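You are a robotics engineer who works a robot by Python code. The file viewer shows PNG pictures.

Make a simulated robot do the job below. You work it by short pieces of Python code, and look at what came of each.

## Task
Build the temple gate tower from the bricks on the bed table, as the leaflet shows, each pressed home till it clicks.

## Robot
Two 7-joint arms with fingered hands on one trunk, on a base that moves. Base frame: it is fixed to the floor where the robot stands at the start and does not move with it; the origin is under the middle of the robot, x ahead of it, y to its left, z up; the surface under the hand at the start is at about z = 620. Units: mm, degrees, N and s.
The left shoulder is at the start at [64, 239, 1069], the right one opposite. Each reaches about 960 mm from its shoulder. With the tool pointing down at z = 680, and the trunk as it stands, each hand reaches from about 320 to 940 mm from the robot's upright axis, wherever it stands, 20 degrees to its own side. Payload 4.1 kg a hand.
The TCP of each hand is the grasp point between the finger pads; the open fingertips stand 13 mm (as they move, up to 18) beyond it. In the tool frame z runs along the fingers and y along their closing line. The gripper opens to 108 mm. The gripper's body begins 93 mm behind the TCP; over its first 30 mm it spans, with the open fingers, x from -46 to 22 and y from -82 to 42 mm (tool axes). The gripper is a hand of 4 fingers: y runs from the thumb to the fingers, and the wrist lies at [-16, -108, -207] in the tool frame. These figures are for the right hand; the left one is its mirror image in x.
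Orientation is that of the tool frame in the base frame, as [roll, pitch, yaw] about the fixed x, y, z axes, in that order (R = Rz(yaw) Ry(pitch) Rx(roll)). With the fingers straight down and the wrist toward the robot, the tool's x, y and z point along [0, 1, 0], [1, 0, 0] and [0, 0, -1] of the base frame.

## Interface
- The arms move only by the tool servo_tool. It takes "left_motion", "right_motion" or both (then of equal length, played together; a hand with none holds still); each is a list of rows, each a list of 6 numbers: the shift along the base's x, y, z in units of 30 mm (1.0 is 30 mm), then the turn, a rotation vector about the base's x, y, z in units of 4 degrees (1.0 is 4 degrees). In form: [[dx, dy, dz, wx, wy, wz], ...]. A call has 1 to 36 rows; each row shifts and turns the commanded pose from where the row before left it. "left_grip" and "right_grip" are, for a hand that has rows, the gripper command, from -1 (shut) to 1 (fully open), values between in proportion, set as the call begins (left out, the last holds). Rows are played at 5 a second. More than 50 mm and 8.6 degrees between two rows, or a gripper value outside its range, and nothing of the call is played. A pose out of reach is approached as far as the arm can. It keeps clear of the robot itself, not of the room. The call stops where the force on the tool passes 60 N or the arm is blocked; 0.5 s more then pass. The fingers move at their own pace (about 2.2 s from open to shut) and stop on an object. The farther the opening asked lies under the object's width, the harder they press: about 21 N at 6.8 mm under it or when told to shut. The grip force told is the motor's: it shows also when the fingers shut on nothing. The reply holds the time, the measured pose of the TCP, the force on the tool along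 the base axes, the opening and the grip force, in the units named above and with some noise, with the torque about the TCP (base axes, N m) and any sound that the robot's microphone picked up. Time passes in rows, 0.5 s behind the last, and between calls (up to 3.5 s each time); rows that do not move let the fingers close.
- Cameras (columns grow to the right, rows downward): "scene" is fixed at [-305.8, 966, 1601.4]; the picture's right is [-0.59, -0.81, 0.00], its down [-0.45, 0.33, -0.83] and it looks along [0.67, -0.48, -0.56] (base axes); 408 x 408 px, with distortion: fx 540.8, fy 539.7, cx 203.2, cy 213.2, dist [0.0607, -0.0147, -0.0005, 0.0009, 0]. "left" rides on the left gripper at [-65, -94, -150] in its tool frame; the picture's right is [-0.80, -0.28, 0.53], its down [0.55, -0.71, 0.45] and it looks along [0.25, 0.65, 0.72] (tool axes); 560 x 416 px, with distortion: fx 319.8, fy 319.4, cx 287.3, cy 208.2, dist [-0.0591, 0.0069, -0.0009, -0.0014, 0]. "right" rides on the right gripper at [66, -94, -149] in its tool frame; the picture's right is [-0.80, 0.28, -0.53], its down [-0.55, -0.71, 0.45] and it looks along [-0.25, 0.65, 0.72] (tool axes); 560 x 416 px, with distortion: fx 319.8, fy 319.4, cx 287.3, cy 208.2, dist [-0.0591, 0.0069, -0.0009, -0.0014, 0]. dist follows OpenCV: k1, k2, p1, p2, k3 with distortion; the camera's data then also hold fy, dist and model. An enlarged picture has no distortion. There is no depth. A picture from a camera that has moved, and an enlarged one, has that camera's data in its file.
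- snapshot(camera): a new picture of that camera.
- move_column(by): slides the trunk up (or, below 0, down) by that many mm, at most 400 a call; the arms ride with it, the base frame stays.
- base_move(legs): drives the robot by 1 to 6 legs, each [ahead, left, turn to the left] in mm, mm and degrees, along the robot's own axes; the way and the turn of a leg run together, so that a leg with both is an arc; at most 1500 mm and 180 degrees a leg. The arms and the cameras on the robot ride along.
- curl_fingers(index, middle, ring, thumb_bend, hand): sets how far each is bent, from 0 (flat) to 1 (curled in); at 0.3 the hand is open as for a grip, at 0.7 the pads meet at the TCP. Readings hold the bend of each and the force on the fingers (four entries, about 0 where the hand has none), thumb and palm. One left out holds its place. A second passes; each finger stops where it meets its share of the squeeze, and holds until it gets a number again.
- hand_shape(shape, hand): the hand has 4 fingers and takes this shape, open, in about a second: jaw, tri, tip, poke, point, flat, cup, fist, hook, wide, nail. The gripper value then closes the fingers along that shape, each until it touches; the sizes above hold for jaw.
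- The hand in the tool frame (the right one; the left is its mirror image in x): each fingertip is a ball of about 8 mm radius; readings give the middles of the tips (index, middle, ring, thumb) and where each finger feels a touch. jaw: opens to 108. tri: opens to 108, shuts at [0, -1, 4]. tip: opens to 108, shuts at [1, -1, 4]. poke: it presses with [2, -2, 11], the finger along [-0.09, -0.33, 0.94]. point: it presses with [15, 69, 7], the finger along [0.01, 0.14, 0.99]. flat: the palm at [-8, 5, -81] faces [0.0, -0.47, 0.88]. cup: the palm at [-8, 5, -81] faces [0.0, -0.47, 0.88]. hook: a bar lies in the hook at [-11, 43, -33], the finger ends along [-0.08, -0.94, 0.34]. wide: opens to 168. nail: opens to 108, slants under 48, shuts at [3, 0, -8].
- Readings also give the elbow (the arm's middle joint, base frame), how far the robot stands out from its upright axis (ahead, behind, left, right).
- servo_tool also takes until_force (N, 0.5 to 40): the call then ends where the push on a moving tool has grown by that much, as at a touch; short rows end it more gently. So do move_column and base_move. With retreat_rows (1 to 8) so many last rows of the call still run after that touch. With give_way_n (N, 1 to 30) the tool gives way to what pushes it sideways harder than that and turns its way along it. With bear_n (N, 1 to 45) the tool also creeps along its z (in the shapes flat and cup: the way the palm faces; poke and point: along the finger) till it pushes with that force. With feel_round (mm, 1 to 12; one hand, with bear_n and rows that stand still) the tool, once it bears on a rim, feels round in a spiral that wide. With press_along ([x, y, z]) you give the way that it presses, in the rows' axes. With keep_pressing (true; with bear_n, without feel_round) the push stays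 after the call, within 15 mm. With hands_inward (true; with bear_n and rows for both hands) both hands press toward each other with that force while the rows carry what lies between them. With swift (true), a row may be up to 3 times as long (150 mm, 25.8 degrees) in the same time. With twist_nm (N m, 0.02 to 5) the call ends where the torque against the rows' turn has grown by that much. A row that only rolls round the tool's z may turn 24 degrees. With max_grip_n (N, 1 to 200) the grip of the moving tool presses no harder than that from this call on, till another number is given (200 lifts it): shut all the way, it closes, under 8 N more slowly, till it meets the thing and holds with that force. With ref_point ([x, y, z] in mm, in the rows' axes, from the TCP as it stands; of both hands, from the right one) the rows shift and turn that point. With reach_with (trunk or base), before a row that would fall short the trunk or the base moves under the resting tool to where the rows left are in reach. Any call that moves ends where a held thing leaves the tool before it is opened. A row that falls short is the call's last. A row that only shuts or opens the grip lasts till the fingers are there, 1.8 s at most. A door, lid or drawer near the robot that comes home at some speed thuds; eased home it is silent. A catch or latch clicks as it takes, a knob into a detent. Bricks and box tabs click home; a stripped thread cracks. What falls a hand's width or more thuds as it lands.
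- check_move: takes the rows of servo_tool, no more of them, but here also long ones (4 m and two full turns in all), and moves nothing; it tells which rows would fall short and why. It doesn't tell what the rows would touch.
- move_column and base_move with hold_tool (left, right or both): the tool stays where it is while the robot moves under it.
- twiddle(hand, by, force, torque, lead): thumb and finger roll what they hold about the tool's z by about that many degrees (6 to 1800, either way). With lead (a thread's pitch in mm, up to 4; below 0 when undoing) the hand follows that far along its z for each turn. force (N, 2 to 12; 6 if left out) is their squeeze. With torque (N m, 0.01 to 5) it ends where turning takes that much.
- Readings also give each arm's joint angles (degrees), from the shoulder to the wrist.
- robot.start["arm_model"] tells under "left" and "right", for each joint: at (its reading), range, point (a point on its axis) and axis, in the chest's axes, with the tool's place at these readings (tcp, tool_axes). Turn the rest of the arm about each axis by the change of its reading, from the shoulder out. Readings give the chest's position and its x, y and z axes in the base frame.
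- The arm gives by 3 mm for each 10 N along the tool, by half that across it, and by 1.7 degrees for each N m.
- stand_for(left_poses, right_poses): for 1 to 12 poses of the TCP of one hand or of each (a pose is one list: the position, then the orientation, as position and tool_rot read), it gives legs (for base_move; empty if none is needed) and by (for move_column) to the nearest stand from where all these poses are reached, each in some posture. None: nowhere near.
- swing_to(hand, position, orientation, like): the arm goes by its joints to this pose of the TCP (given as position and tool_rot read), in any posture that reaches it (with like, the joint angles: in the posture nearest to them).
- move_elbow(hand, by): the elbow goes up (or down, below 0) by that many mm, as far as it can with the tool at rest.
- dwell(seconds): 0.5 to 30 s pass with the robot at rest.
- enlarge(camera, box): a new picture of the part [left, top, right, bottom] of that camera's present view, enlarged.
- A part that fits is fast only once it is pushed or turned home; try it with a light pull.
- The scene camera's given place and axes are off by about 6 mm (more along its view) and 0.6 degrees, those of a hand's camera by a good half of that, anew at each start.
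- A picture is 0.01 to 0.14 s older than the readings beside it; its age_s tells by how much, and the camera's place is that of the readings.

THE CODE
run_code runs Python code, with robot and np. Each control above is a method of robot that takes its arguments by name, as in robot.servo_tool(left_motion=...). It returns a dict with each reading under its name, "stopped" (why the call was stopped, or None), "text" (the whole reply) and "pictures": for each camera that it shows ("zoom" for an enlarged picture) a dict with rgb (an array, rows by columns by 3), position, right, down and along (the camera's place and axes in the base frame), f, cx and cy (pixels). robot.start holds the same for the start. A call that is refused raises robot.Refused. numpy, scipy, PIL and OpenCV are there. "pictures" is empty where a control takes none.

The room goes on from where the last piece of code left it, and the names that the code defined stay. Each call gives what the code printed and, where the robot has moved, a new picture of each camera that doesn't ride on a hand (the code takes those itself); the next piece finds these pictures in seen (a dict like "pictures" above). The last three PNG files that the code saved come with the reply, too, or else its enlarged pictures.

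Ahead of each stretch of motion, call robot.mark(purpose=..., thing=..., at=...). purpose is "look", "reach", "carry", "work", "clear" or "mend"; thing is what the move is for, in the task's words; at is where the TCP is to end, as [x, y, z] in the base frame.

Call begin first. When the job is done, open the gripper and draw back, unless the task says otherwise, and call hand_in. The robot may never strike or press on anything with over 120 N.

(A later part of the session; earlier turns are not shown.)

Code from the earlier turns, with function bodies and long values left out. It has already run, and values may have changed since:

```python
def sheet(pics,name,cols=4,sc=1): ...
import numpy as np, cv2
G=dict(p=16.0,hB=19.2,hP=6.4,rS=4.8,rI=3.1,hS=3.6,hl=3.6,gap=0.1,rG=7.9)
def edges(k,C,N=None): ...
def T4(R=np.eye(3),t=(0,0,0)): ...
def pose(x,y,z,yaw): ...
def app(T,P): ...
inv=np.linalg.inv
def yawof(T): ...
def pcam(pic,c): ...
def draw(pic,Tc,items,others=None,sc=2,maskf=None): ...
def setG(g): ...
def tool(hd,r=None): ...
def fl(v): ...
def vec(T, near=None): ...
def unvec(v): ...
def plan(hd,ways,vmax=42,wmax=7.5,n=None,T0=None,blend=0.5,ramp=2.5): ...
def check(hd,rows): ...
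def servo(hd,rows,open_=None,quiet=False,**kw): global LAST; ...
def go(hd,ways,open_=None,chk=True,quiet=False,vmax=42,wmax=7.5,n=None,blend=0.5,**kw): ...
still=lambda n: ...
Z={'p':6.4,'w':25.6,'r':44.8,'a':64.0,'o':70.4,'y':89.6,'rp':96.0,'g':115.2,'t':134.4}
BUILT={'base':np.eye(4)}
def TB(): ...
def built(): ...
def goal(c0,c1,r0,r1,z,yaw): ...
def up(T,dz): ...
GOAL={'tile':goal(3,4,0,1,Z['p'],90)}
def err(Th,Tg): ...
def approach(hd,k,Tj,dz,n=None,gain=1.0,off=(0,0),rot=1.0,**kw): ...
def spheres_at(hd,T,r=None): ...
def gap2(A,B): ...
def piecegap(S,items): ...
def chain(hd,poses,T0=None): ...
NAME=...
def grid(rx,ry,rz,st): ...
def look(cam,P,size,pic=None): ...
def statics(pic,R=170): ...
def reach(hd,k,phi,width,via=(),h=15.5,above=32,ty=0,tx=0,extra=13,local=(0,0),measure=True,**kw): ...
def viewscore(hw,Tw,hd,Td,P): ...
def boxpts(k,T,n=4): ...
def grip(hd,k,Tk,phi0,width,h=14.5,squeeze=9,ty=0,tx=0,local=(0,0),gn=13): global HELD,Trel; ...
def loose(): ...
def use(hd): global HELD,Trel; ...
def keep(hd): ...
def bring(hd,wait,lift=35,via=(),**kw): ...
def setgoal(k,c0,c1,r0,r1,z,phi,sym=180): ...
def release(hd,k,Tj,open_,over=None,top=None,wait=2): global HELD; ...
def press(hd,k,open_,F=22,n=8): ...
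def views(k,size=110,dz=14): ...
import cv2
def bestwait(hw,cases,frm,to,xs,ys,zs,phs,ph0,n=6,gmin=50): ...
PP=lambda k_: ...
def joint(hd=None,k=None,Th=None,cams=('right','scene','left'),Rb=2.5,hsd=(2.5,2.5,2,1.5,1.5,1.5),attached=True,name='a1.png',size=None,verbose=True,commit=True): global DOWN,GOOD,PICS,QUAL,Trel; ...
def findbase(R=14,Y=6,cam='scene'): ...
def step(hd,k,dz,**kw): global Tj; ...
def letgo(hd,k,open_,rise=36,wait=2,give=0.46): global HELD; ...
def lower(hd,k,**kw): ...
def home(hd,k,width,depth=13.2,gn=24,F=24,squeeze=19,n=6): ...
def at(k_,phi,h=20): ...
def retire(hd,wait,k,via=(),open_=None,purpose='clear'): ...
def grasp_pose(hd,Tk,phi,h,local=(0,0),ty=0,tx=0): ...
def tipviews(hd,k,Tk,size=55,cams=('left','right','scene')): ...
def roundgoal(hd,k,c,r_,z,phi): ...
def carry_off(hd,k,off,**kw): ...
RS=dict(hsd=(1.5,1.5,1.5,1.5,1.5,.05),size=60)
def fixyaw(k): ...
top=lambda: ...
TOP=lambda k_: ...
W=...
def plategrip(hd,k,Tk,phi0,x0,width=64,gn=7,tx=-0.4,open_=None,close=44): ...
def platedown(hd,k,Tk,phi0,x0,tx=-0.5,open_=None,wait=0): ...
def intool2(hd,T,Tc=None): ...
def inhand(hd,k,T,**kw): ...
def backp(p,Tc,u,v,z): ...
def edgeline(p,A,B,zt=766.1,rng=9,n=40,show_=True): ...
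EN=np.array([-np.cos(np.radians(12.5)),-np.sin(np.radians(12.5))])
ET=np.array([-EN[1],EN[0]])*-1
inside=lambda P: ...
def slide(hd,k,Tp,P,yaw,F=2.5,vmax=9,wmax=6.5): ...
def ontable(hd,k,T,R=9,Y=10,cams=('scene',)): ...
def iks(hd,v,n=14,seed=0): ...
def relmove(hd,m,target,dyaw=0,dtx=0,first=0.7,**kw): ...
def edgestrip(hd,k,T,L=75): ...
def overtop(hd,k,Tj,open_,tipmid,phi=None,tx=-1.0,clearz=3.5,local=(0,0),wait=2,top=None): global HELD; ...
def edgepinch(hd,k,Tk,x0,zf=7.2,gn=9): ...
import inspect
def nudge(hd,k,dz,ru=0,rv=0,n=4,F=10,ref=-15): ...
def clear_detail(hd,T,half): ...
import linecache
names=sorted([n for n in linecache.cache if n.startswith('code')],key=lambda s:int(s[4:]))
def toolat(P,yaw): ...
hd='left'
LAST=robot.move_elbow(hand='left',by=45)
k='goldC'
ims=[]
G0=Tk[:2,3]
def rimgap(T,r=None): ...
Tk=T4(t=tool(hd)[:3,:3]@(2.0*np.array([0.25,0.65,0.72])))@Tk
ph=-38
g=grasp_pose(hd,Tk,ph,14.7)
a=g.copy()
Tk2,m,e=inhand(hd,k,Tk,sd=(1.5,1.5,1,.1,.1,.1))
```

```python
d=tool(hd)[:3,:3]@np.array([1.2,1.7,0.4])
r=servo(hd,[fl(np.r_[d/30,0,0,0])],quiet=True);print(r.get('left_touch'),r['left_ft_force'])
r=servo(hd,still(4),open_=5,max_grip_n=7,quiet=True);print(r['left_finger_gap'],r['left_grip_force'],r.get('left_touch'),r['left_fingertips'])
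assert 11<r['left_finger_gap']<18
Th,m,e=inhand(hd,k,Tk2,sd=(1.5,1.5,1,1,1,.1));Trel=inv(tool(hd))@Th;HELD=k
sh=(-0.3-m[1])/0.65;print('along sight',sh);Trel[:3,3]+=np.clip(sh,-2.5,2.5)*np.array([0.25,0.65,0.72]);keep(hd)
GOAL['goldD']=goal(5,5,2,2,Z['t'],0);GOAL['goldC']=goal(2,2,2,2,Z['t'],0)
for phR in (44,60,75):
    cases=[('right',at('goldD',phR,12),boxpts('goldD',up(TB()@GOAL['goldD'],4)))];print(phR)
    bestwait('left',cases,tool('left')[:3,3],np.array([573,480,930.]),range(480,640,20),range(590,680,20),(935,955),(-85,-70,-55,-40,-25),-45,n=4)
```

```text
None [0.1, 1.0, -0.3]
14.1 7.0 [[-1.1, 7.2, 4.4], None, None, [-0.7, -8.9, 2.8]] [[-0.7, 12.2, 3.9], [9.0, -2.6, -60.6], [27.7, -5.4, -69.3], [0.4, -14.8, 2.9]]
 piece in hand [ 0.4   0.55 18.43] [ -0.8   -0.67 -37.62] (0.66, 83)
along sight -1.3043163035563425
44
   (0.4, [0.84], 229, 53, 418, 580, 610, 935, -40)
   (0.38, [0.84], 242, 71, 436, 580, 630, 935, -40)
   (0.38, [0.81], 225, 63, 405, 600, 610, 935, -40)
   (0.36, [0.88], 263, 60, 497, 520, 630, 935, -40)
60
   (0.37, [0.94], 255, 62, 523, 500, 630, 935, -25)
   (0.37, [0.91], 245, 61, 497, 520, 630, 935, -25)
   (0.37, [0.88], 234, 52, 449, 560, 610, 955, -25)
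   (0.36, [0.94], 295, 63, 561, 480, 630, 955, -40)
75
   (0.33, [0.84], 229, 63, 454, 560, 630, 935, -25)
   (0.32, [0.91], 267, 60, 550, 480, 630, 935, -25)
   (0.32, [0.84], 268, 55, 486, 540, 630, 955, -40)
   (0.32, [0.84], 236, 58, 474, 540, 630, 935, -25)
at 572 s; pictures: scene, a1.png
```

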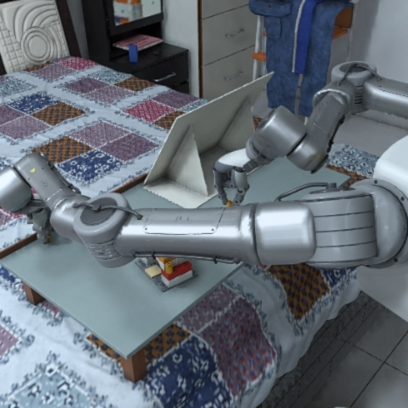

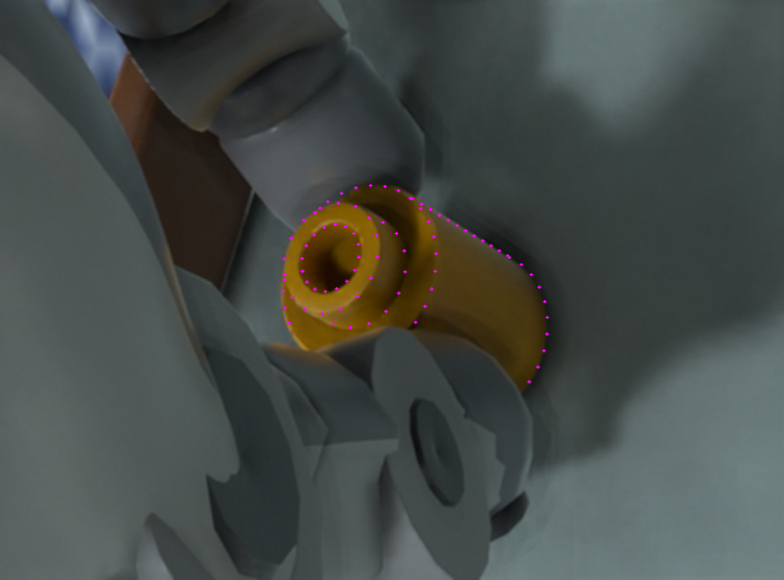

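```python
roundgoal(hd,k,2,2,Z['t'],yawof(TB())-45)
vt=vec(up(TB()@GOAL[k],13)@inv(Trel));v0=vec(tool(hd));a=v0.copy();a[2]+=30;a[0]-=4;b=vt.copy();b[2]+=16;print(vt.round(1))
ways=[a,W(735,600,895,-40),b,vt];rows,Ts=plan(hd,ways,vmax=36,wmax=7)
t_=check(hd,rows);So=spheres_at('right',tool('right'));Pp=boxpts(k,np.eye(4),3)
g1=min(gap2(spheres_at(hd,T),So) for T in Ts);g2=min(piecegap(spheres_at(hd,T),built()) for T in Ts);g3=min(piecegap(np.c_[app(T@Trel,Pp),np.zeros(len(Pp))],built()) for T in Ts)
print(t_[:120],round(g1),g2,g3,len(rows));assert 'every row is in reach' in t_ and g1>25 and g2[0]>4 and g3[0]>6
robot.mark(purpose='carry',thing=NAME[k],at=fl(vt[:3]-[0,0,13]))
r=servo(hd,rows,quiet=True);print(r['left_position'],r['stopped'],r['left_elbow'],r['left_touch'])
Tj=joint(hd,k,**RS)
if GOOD: keep(hd)
top=lambda:(TB()[:3,:3].T@(app(Tj,[0,0,19.2])-app(TB()@GOAL[k],[0,0,19.2]))).round(2)
print('top',top())
```

```text
[574.7 479.4 928.6 -45.9   0.9  -0.2]
every row is in reach
left fingertips at the last pose, as now bent (base frame): [[583.0, 469.0, 926.0], [579.0, 486.0, 92 (np.float64(12.0), 'orange') (np.float64(8.7), 'orange') 13
[575.1, 476.4, 931.2] None [251.0, 796.8, 1132.5] [[-0.7, 7.0, 4.3], None, None, [0.3, -8.0, 3.8]]
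 in hand [-1.74  0.86 -0.73  0.53  0.6  -0.  ] 0.72
 base [-0.26 -0.21 -0.  ] cams {'right': [-1.0, -0.6, 0.5], 'scene': [-0.0, -0.0, -0.0], 'left': [0.8, -0.2, -1.0]} 
 q {'r.built': (0.87, 2524), 'r.held': (0.66, 182), 's.built': (0.79, 160), 's.held': (0.55, 47), 'l.built': (0.77, 2319), 'l.held': (0.76, 146)}
ERR goldC [ 0.28 -1.83 13.53  0.04 -0.37  0.21] sd [0.24 0.19 0.05 0.1  0.16 1.5 ]
top [ 0.16 -1.84 13.53]
at 575 s; pictures: scene, a1.png
```

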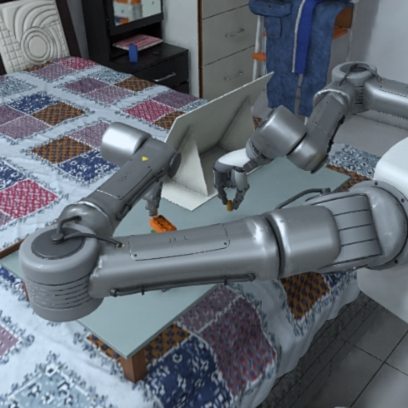

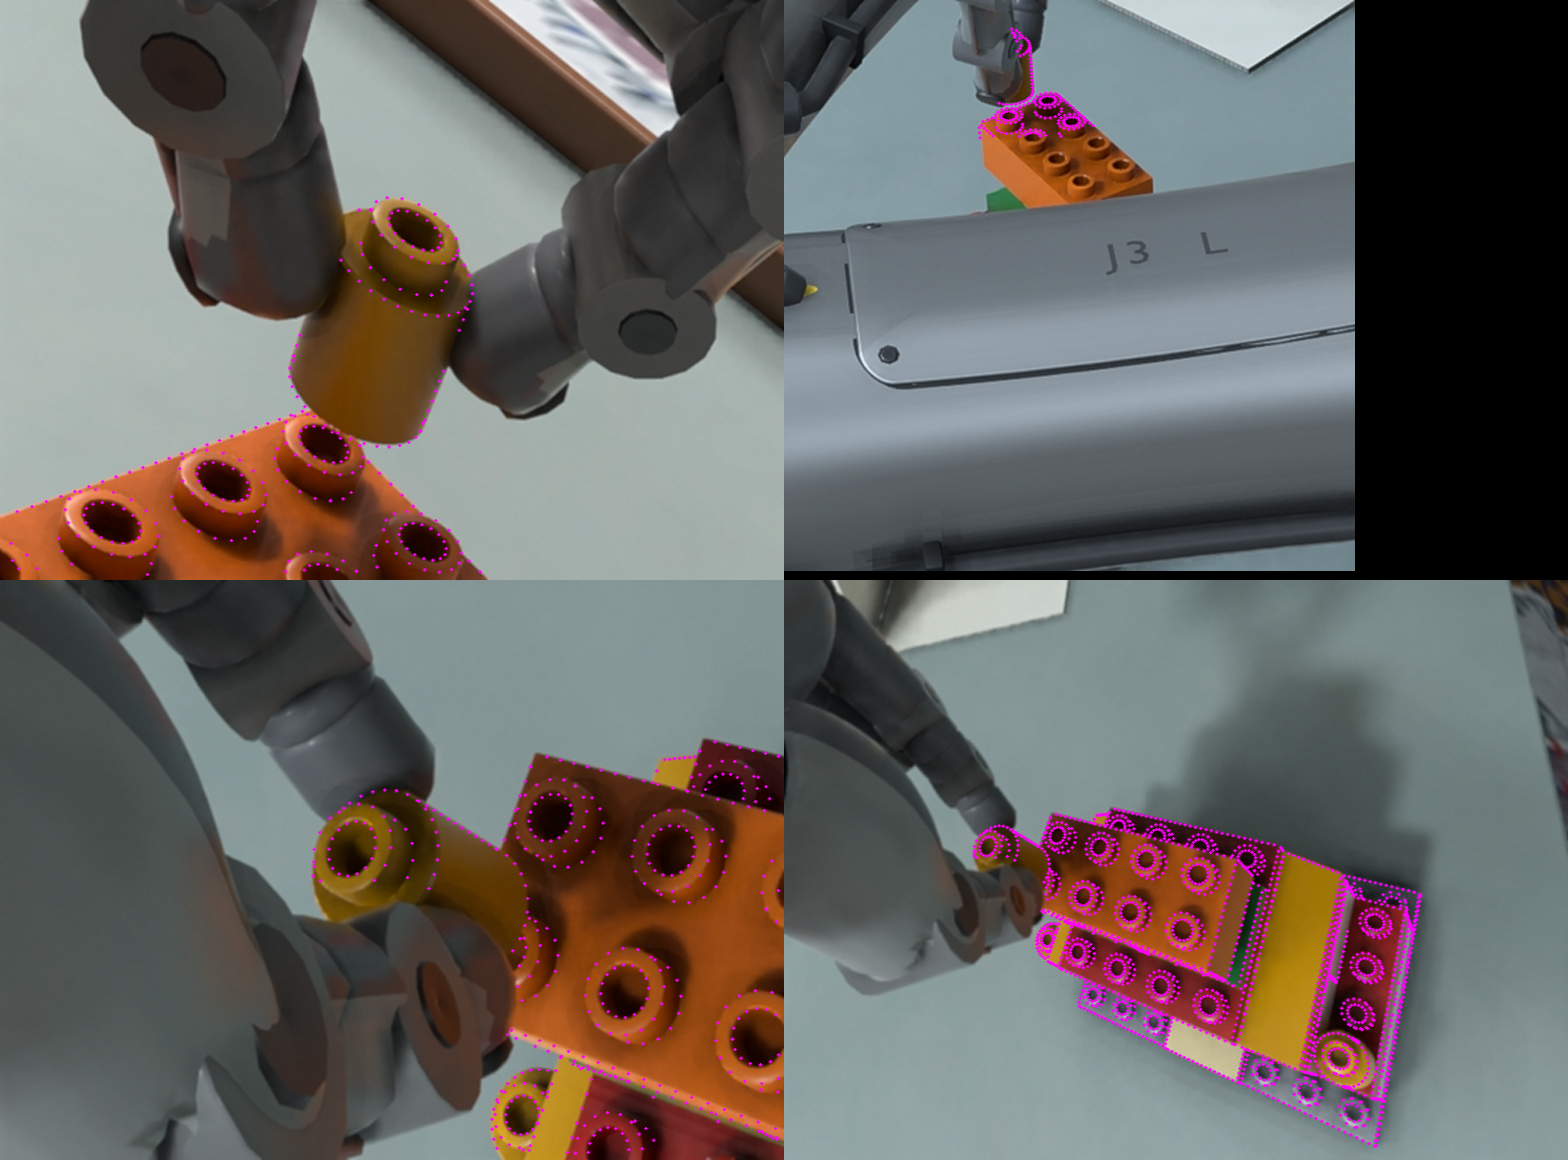

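```python
def gstep(dz,**kw):
    global Tj
    assert GOOD;fixyaw(k)
    r=approach(hd,k,Tj,dz,quiet=True,**kw);print('pos',r[hd+'_position'],'F',r[hd+'_ft_force'],'grip',r[hd+'_grip_force'],r['stopped'],'CLICK' if 'click' in r['text'] else '')
    Tj=joint(hd,k,Rb=1.5,**RS)
    if GOOD: keep(hd)
    print('top',top());return err(Tj,TB()@GOAL[k])
e=gstep(5.8,vmax=3,rot=0.7)
```

```text
pos [576.2, 479.5, 921.6] F [-0.4, 0.1, 0.3] grip 7.0 None 
 in hand [-1.32  0.53  2.9   0.15  1.99  0.  ] 0.61
 base [ 0.14 -0.1   0.  ] cams {'right': [-1.1, -0.8, 0.8], 'scene': [-0.0, -0.0, 0.0], 'left': [-0.6, -0.7, -0.2]} 
 q {'r.built': (0.86, 2424), 'r.held': (0.65, 182), 's.built': (0.85, 165), 's.held': (0.69, 48), 'l.built': (0.79, 2337), 'l.held': (0.73, 154)}
ERR goldC [ 1.62  0.64  4.61 -0.15 -0.32 -0.19] sd [0.24 0.19 0.05 0.12 0.17 1.5 ]
top [1.52 0.69 4.61]
at 577 s; pictures: scene, a1.png
```

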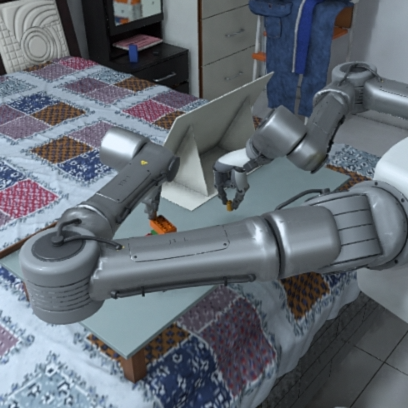

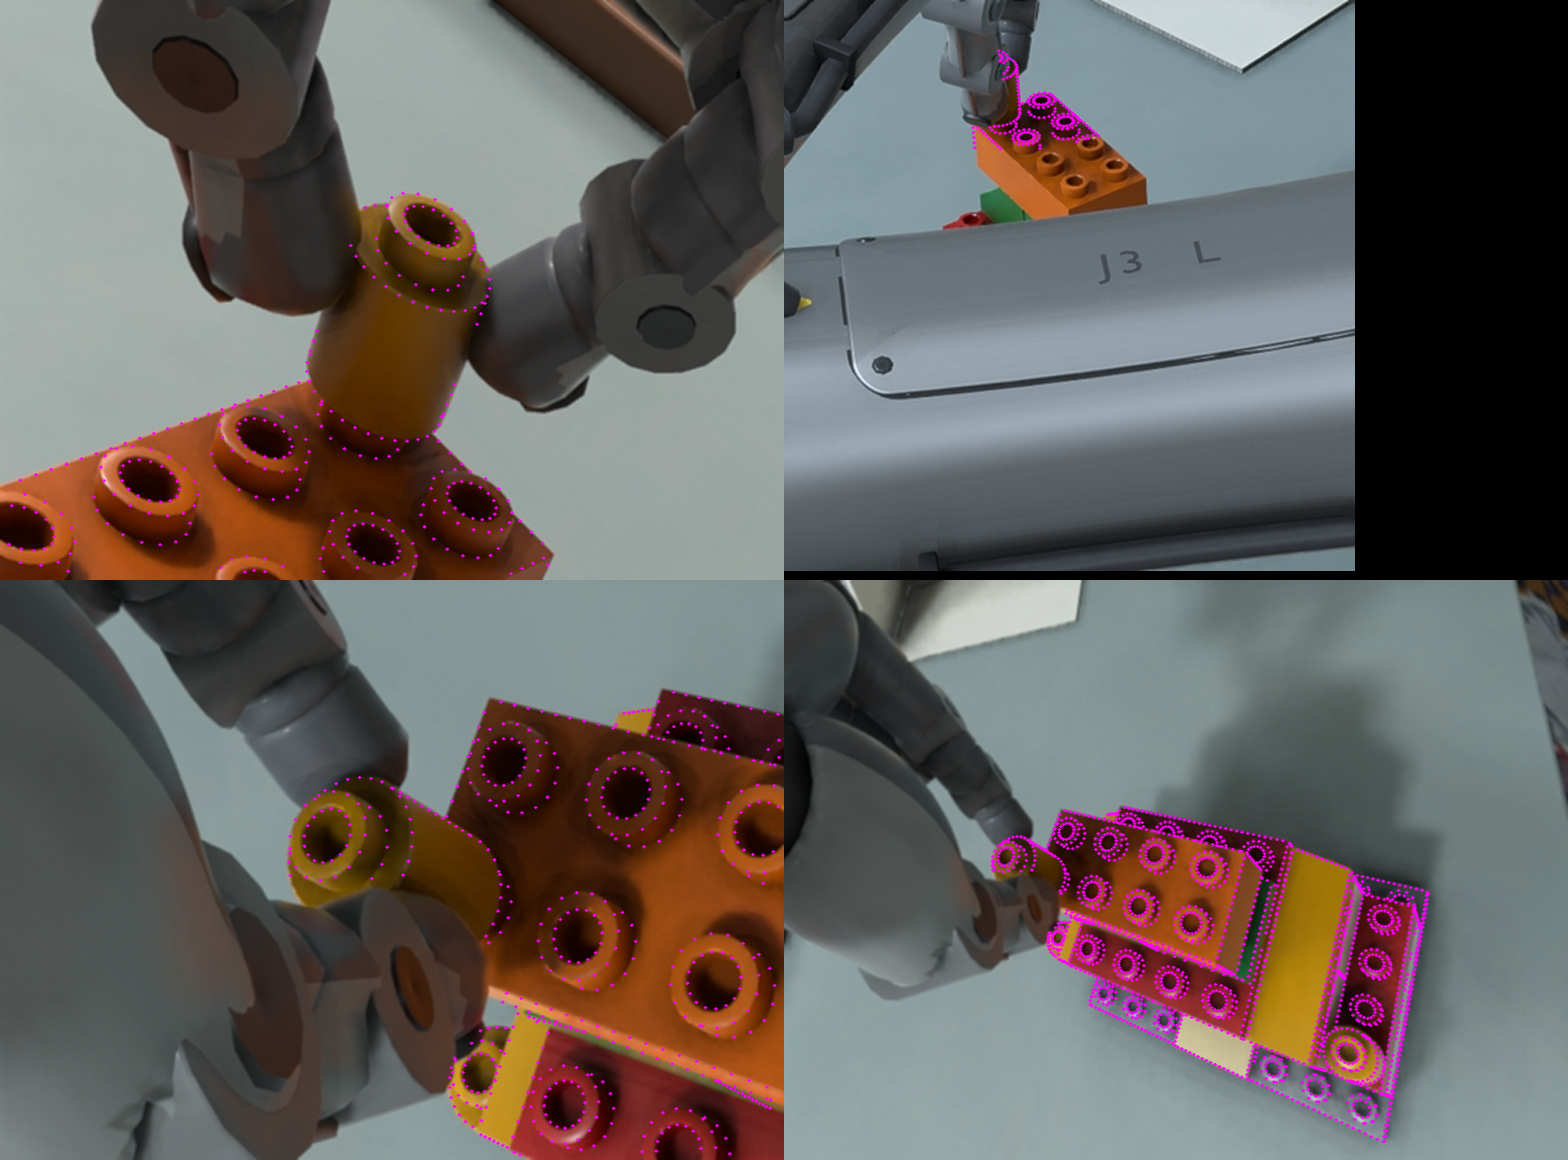

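```python
print(G)
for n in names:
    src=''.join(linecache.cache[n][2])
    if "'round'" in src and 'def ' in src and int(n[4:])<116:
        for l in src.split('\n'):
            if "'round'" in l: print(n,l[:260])
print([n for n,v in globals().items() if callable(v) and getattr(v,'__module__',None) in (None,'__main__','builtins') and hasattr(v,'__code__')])
```

```text
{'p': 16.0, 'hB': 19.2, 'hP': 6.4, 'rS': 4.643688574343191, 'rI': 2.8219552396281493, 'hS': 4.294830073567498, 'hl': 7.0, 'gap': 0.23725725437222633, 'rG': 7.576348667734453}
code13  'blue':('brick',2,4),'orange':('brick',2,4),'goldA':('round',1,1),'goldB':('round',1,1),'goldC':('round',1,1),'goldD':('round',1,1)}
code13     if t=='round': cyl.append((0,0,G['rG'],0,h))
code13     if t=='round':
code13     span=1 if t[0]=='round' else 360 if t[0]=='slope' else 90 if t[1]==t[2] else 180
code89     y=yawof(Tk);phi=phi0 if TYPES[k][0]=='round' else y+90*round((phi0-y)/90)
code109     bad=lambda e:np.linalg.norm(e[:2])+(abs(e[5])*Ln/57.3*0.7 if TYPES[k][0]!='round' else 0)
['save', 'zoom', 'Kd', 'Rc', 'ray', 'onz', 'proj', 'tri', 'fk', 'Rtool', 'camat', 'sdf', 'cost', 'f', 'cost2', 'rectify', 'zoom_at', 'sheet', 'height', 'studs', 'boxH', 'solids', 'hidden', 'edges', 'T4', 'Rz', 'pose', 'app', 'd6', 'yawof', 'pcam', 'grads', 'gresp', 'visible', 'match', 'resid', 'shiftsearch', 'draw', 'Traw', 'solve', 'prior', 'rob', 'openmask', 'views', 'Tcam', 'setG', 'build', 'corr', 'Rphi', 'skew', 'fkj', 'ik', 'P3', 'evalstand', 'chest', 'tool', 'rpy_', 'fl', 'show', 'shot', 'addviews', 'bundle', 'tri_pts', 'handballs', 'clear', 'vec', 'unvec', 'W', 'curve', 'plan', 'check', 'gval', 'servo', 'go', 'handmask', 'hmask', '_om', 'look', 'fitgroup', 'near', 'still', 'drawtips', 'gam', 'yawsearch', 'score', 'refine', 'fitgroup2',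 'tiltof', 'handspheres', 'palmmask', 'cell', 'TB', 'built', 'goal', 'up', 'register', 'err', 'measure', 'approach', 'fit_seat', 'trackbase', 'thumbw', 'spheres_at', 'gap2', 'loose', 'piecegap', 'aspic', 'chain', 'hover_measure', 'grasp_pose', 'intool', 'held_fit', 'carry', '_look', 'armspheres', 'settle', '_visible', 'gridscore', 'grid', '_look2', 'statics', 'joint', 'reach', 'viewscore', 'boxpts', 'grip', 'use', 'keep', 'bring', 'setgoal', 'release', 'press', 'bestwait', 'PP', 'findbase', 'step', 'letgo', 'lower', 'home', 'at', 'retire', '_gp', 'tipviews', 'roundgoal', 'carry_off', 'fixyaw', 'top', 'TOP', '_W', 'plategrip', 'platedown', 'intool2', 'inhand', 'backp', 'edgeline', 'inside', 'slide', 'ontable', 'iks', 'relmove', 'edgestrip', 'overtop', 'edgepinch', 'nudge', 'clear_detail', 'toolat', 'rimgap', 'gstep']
at 577 s; pictures: none, as the robot has not moved
```

```python
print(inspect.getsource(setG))
Tj0=Tj.copy();Trel0=Trel.copy();rG0=G['rG']
for rG in (7.58,7.35,7.15):
    G['rG']=rG
    try: setG
    except: pass
    for c_ in [v for n,v in globals().items() if isinstance(v,dict) and n.upper().startswith(('_E','ECACHE','EC','CACHE'))]: c_.clear()
    for off in ((0,0,0),(-1.3,-0.3,1.3)):
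        T_=joint(hd,k,Th=T4(t=off)@Tj0,attached=False,Rb=1.0,commit=False,verbose=False,name=None,**RS)
        print(rG,off,err(T_,TB()@GOAL[k]).round(2),GOOD)
G['rG']=rG0;Trel=Trel0
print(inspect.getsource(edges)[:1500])
```

```text
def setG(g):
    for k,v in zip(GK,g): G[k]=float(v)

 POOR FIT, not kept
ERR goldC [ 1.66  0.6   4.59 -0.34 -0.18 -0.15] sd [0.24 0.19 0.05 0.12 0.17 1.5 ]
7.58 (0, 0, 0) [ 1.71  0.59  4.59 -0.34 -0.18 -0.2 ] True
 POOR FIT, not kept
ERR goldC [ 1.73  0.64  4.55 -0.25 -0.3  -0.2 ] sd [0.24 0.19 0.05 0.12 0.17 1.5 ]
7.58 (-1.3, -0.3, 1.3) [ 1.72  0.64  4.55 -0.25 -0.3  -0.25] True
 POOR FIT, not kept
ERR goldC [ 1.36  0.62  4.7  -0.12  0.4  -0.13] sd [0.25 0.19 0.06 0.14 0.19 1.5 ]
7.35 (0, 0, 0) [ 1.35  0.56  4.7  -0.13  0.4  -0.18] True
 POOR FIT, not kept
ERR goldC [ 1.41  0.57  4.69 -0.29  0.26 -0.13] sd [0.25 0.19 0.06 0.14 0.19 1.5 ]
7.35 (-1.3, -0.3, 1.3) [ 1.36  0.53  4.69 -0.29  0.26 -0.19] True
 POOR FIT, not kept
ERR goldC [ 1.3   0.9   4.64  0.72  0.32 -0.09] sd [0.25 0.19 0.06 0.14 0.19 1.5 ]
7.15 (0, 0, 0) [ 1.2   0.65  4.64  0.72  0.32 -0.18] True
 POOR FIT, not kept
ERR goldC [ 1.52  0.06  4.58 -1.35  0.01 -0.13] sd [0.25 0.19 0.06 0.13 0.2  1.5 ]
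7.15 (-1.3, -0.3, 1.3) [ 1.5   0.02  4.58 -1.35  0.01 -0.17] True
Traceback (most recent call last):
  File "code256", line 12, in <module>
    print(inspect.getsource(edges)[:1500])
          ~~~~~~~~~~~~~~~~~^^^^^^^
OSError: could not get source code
at 577 s; pictures: 2529_zoom.png, 2531_zoom.png, 2533_zoom.png
```

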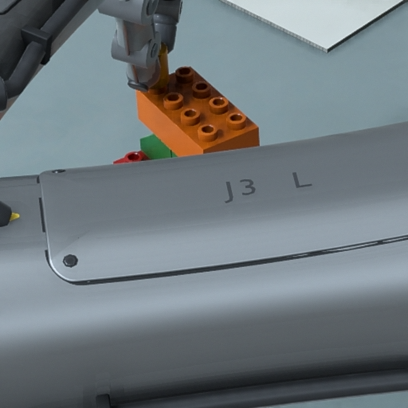

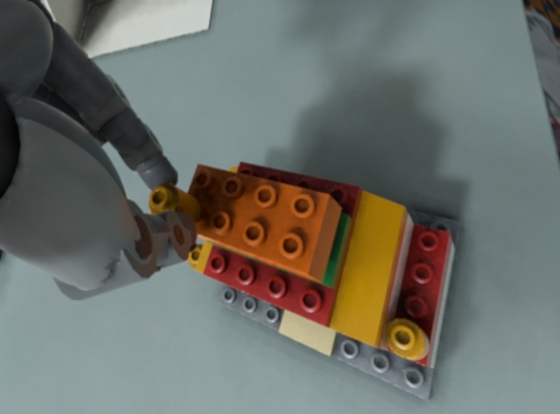

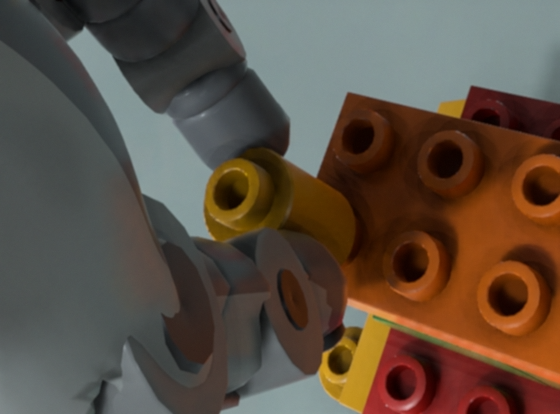

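```python
G['rG']=7.42
d=TB()[:3,:3]@np.array([-1.35,-0.55,0.2])
r=servo(hd,[fl(np.r_[d/60,0,0,0])]*2,quiet=True);print(r['left_position'],r['left_ft_force'])
Tj=joint(hd,k,Rb=1.5,**RS)
if GOOD: keep(hd)
print('top',top())
```

```text
[573.6, 480.0, 923.5] [0.1, 0.3, 0.1]
 in hand [-1.   -0.61 -1.26 -1.04  0.01  0.  ] 0.75
 base [-0.06 -0.01 -0.08] cams {'right': [-1.1, -0.8, 0.7], 'scene': [0.0, 0.0, 0.0], 'left': [1.3, -1.0, 0.2]} 
 q {'r.built': (0.86, 2504), 'r.held': (0.72, 186), 's.built': (0.88, 173), 's.held': (0.67, 48), 'l.built': (0.79, 2311), 'l.held': (0.74, 160)}
ERR goldC [ 0.08  0.4   5.52 -0.46  0.02 -0.2 ] sd [0.25 0.19 0.06 0.13 0.18 1.5 ]
top [0.09 0.55 5.52]
at 578 s; pictures: scene, a1.png
```

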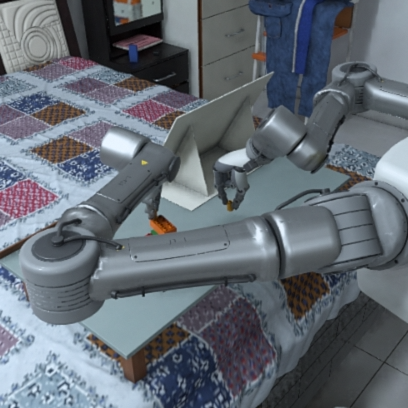

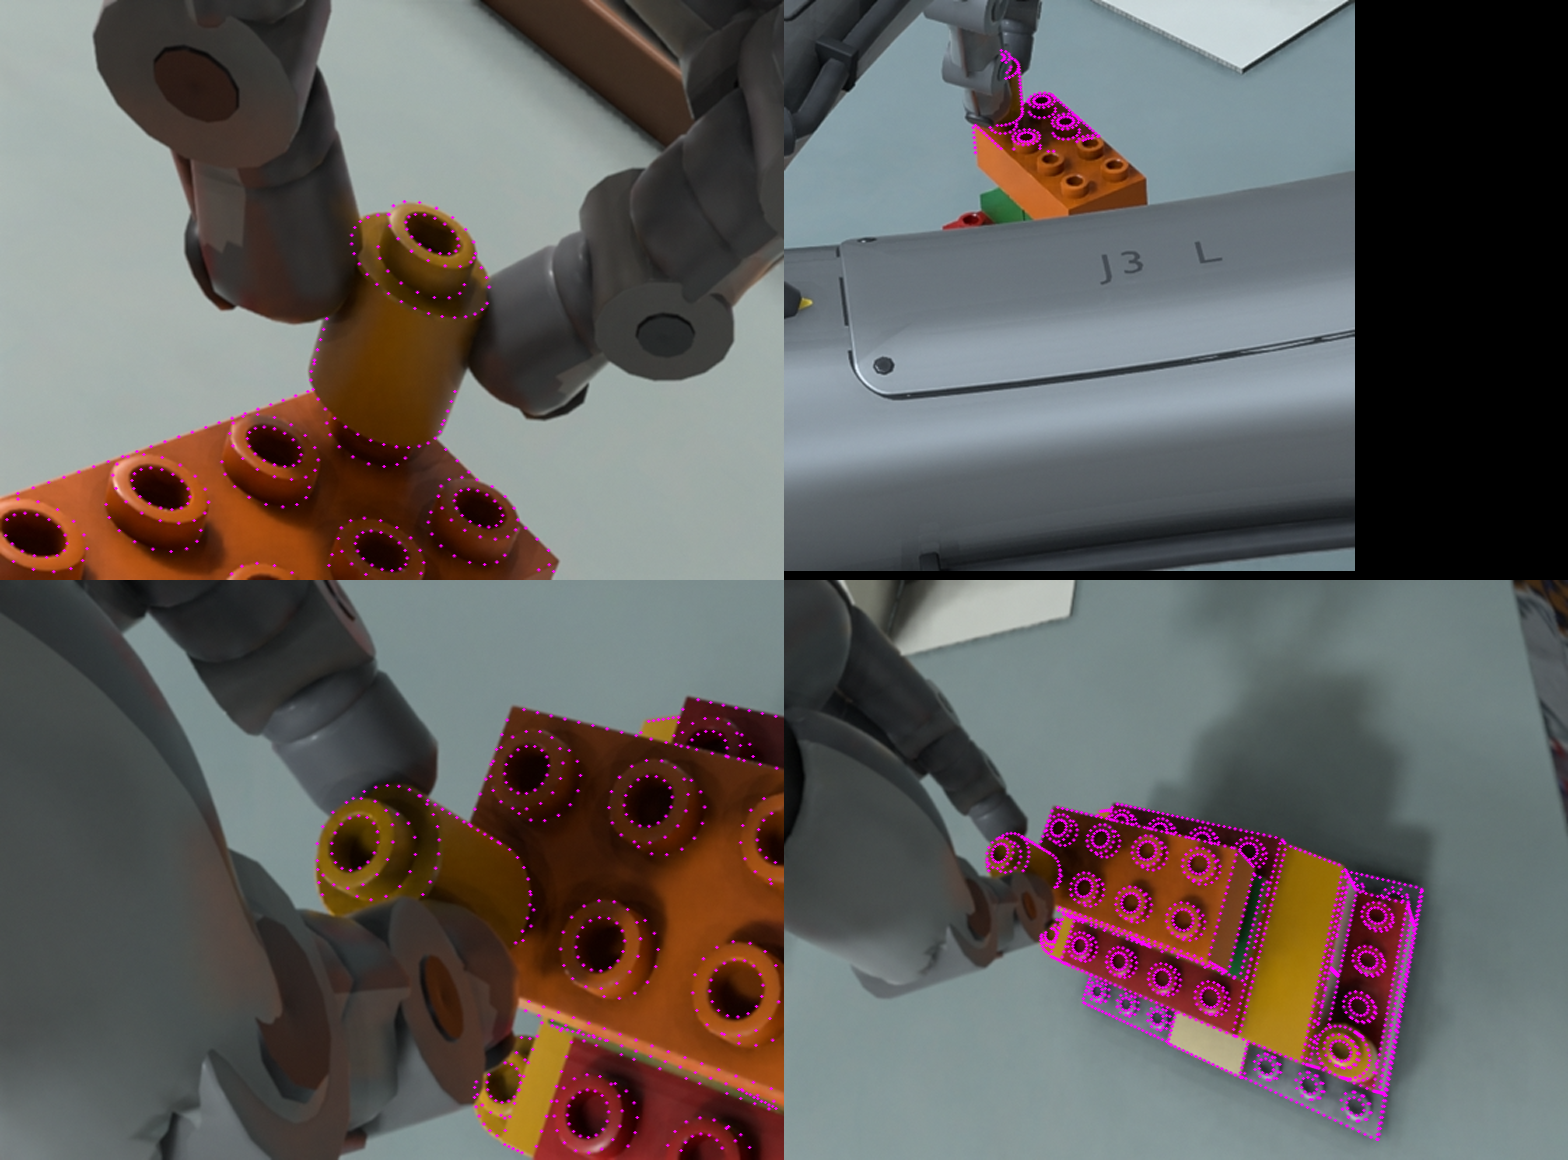

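```python
robot.mark(purpose='work',thing=NAME[k],at=fl(tool(hd)[:3,3]-[0,0,5.5]))
d=TB()[:3,:3]@np.array([-0.15,-0.4,-0.6])
r=servo(hd,[fl(np.r_[d/30,0,0,0])]+[[0,0,-1.0/30,0,0,0]]*4,quiet=True,until_force=6);print(r['left_position'],r['left_ft_force'],r['stopped'],'click' in r['text'])
Tj=joint(hd,k,Rb=1.5,**RS)
if GOOD: keep(hd)
print('top',top());e=err(Tj,TB()@GOAL[k])
```

```text
[573.4, 477.6, 920.2] [-0.2, 0.0, 3.1] None False
 in hand [ 1.58  0.57 -0.11 -1.32  0.5   0.  ] 0.79
 base [-0.06  0.11  0.09] cams {'right': [-1.1, -0.8, 0.8], 'scene': [0.0, 0.0, 0.0], 'left': [0.2, -0.2, 0.5]} 
 q {'r.built': (0.86, 2510), 'r.held': (0.7, 172), 's.built': (0.86, 188), 's.held': (0.76, 38), 'l.built': (0.79, 2345), 'l.held': (0.74, 140)}
ERR goldC [ 0.02 -0.48  2.76 -1.39  0.5  -0.27] sd [0.25 0.19 0.06 0.12 0.19 1.5 ]
top [ 0.19 -0.02  2.75]
at 580 s; pictures: scene, a1.png
```

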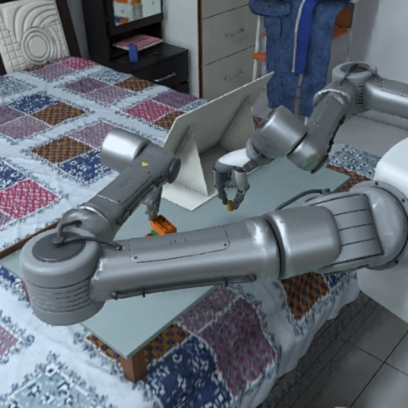

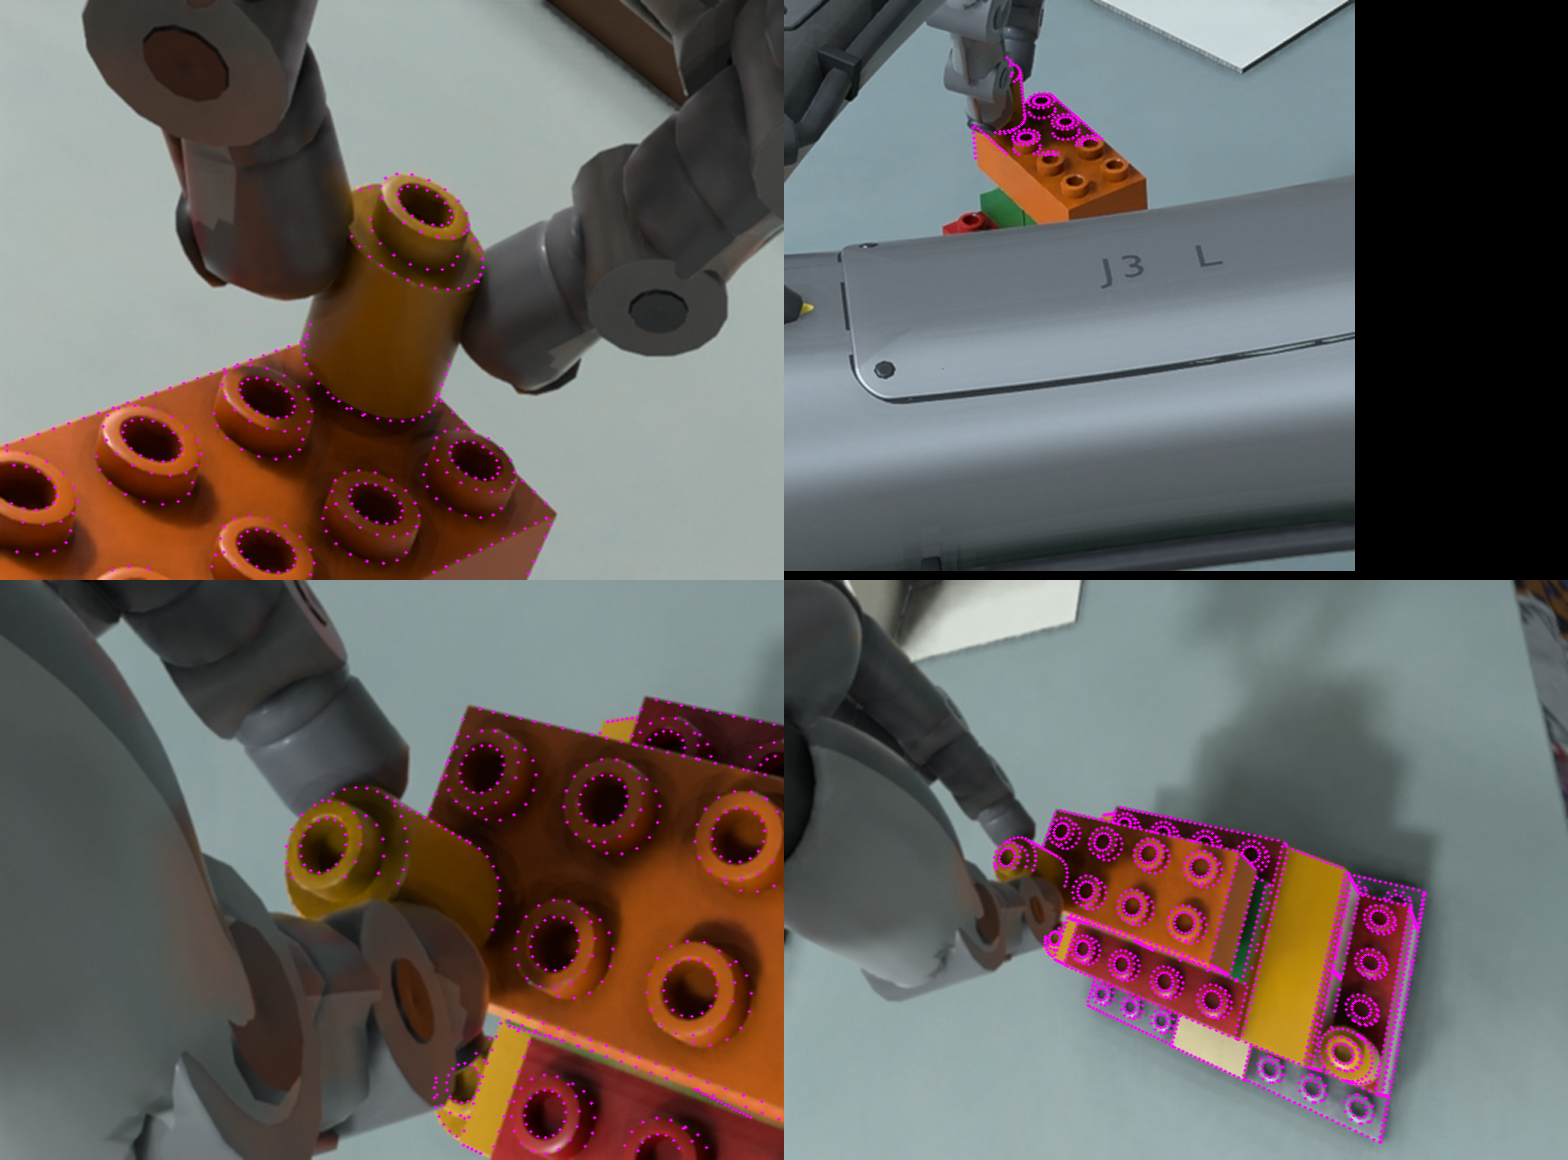

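```python
F0=LAST['left_ft_force'][2]
robot.mark(purpose='work',thing=NAME[k],at=fl(tool(hd)[:3,3]-[0,0,2.8]))
dep=e[2]+0.46*(12-F0)
r=servo(hd,still(2)+[[0,0,-dep/5/30,0,0,0]]*5,open_=2,max_grip_n=12,until_force=13,quiet=True)
print(r['left_position'],r['left_ft_force'],r['left_grip_force'],r['stopped'],'CLICK' if 'click' in r['text'] else 'no click',r['left_touch'])
Tk=joint(hd,k,Th=up(TB()@GOAL[k],0.4),attached=False,**RS)
To=joint(hd,'orange',Th=TB()@GOAL['orange'],attached=False,commit=False,name=None,verbose=False)
```

```text
[574.2, 478.6, 915.9] [-1.4, 1.5, 10.6] 12.0 None CLICK [[-2.8, 6.6, 3.9], None, None, [0.1, -8.3, 2.9]]
 base [ 0.11 -0.1  -0.12] cams {'right': [-1.2, -0.9, 0.8], 'scene': [-0.0, 0.0, -0.0], 'left': [0.3, -0.1, -0.1]} 
 q {'r.built': (0.86, 2576), 'r.held': (0.69, 160), 's.built': (0.88, 207), 's.held': (0.66, 32), 'l.built': (0.77, 2225), 'l.held': (0.77, 138)}
ERR goldC [-0.39 -0.52  0.06 -1.38  1.41  0.22] sd [0.25 0.19 0.06 0.13 0.23 1.5 ]
 POOR FIT, not kept
ERR orange [-0.36 -0.25  0.45 -0.38  0.37 -0.32] sd [0.62 0.62 0.07 0.16 0.11 0.15]
at 582 s; pictures: scene, a1.png
```

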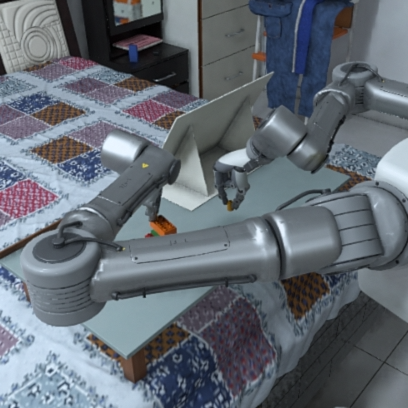

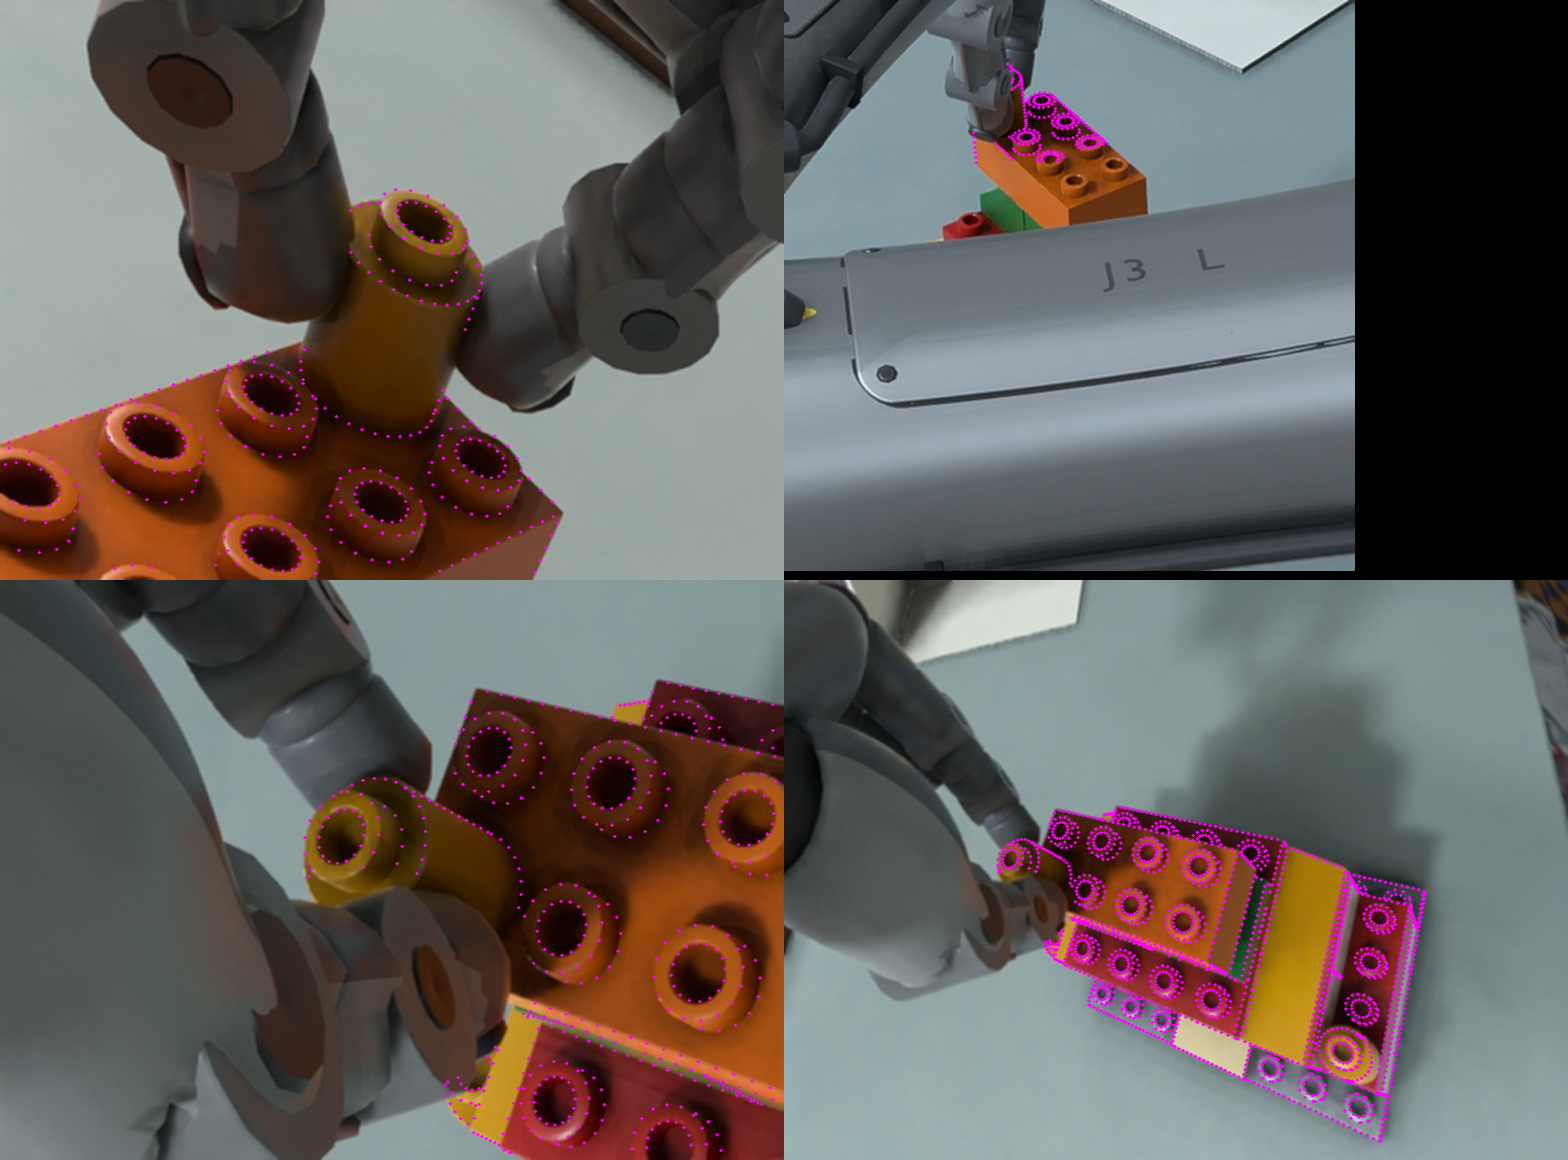

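```python
letgo(hd,k,30,rise=38)
for phR in (44,):
    cases=[('right',at('goldD',phR,12),boxpts('goldD',up(TB()@GOAL['goldD'],4)))]
    bestwait('left',cases,tool('left')[:3,3],np.array([560,680,960.]),range(480,640,20),range(590,680,20),(935,955),(-70,-55,-45,-35,-25),-45,n=8)
```

```text
off [574.0, 479.7, 953.7] rose 37.8 [0.3, 0.2, 0.0] None []
   (0.55, [0.88], 268, 58, 230, 520, 630, 935, -45)
   (0.54, [0.88], 281, 60, 224, 520, 630, 955, -45)
   (0.54, [0.84], 250, 55, 203, 580, 610, 955, -45)
   (0.54, [0.84], 235, 51, 209, 580, 610, 935, -45)
   (0.54, [0.84], 231, 61, 219, 600, 610, 935, -45)
   (0.53, [0.88], 278, 61, 251, 500, 630, 935, -45)
   (0.53, [0.88], 271, 66, 224, 520, 630, 955, -35)
   (0.53, [0.88], 257, 63, 230, 520, 630, 935, -35)
at 584 s; pictures: scene
```

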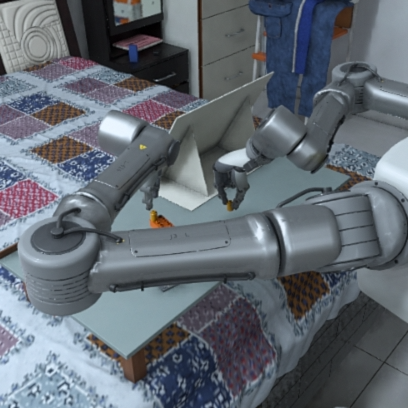

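```python
LWAIT=W(525,632,945,-45)
a=vec(tool('left'));a[1]+=50;a[2]+=3
retire('left',LWAIT,'goldC',via=[a]);print(LAST['left_elbow'])
joint()
def seatcheck(kk,name=None,**kw):
    global Trel
    Gk=BUILT.pop(kk);Tr=Trel
    try:
        T_=joint('right',kk,Th=TB()@Gk,attached=False,commit=False,name=name,verbose=False,**kw)
    finally: BUILT[kk]=Gk;Trel=Tr
    return T_
seatcheck('orange');seatcheck('goldC',**RS);seatcheck('greenL');seatcheck('greenR');
```

```text
gaps: other hand 95 fingers (np.float64(20.1), 'goldC')
[525.3, 631.0, 945.0] None
[134.6, 814.6, 1230.6]
 scene left out 33 0.85
 base [0.27 0.01 0.16] cams {'right': [-1.0, -1.0, 1.0], 'left': [0.6, 1.0, -0.3]} 
 q {'r.built': (0.86, 2561), 'l.built': (0.73, 2450)}
 POOR FIT, not kept
ERR orange [ 0.13  0.25 -0.19  0.02 -0.08 -0.41] sd [0.62 0.62 0.04 0.14 0.09 0.15]
 POOR FIT, not kept
ERR goldC [ 0.32  0.28 -0.02  0.59 -0.23  0.07] sd [0.62 0.62 0.04 0.13 0.16 1.5 ]
 POOR FIT, not kept
ERR greenL [-0.21  0.07  0.31  0.45 -0.24  0.29] sd [0.62 0.62 0.04 0.1  0.19 0.16]
 POOR FIT, not kept
ERR greenR [-0.47  0.08  0.64  0.59 -0.59  0.06] sd [0.62 0.62 0.04 0.15 0.18 0.16]
at 585 s; pictures: scene, a1.png
```

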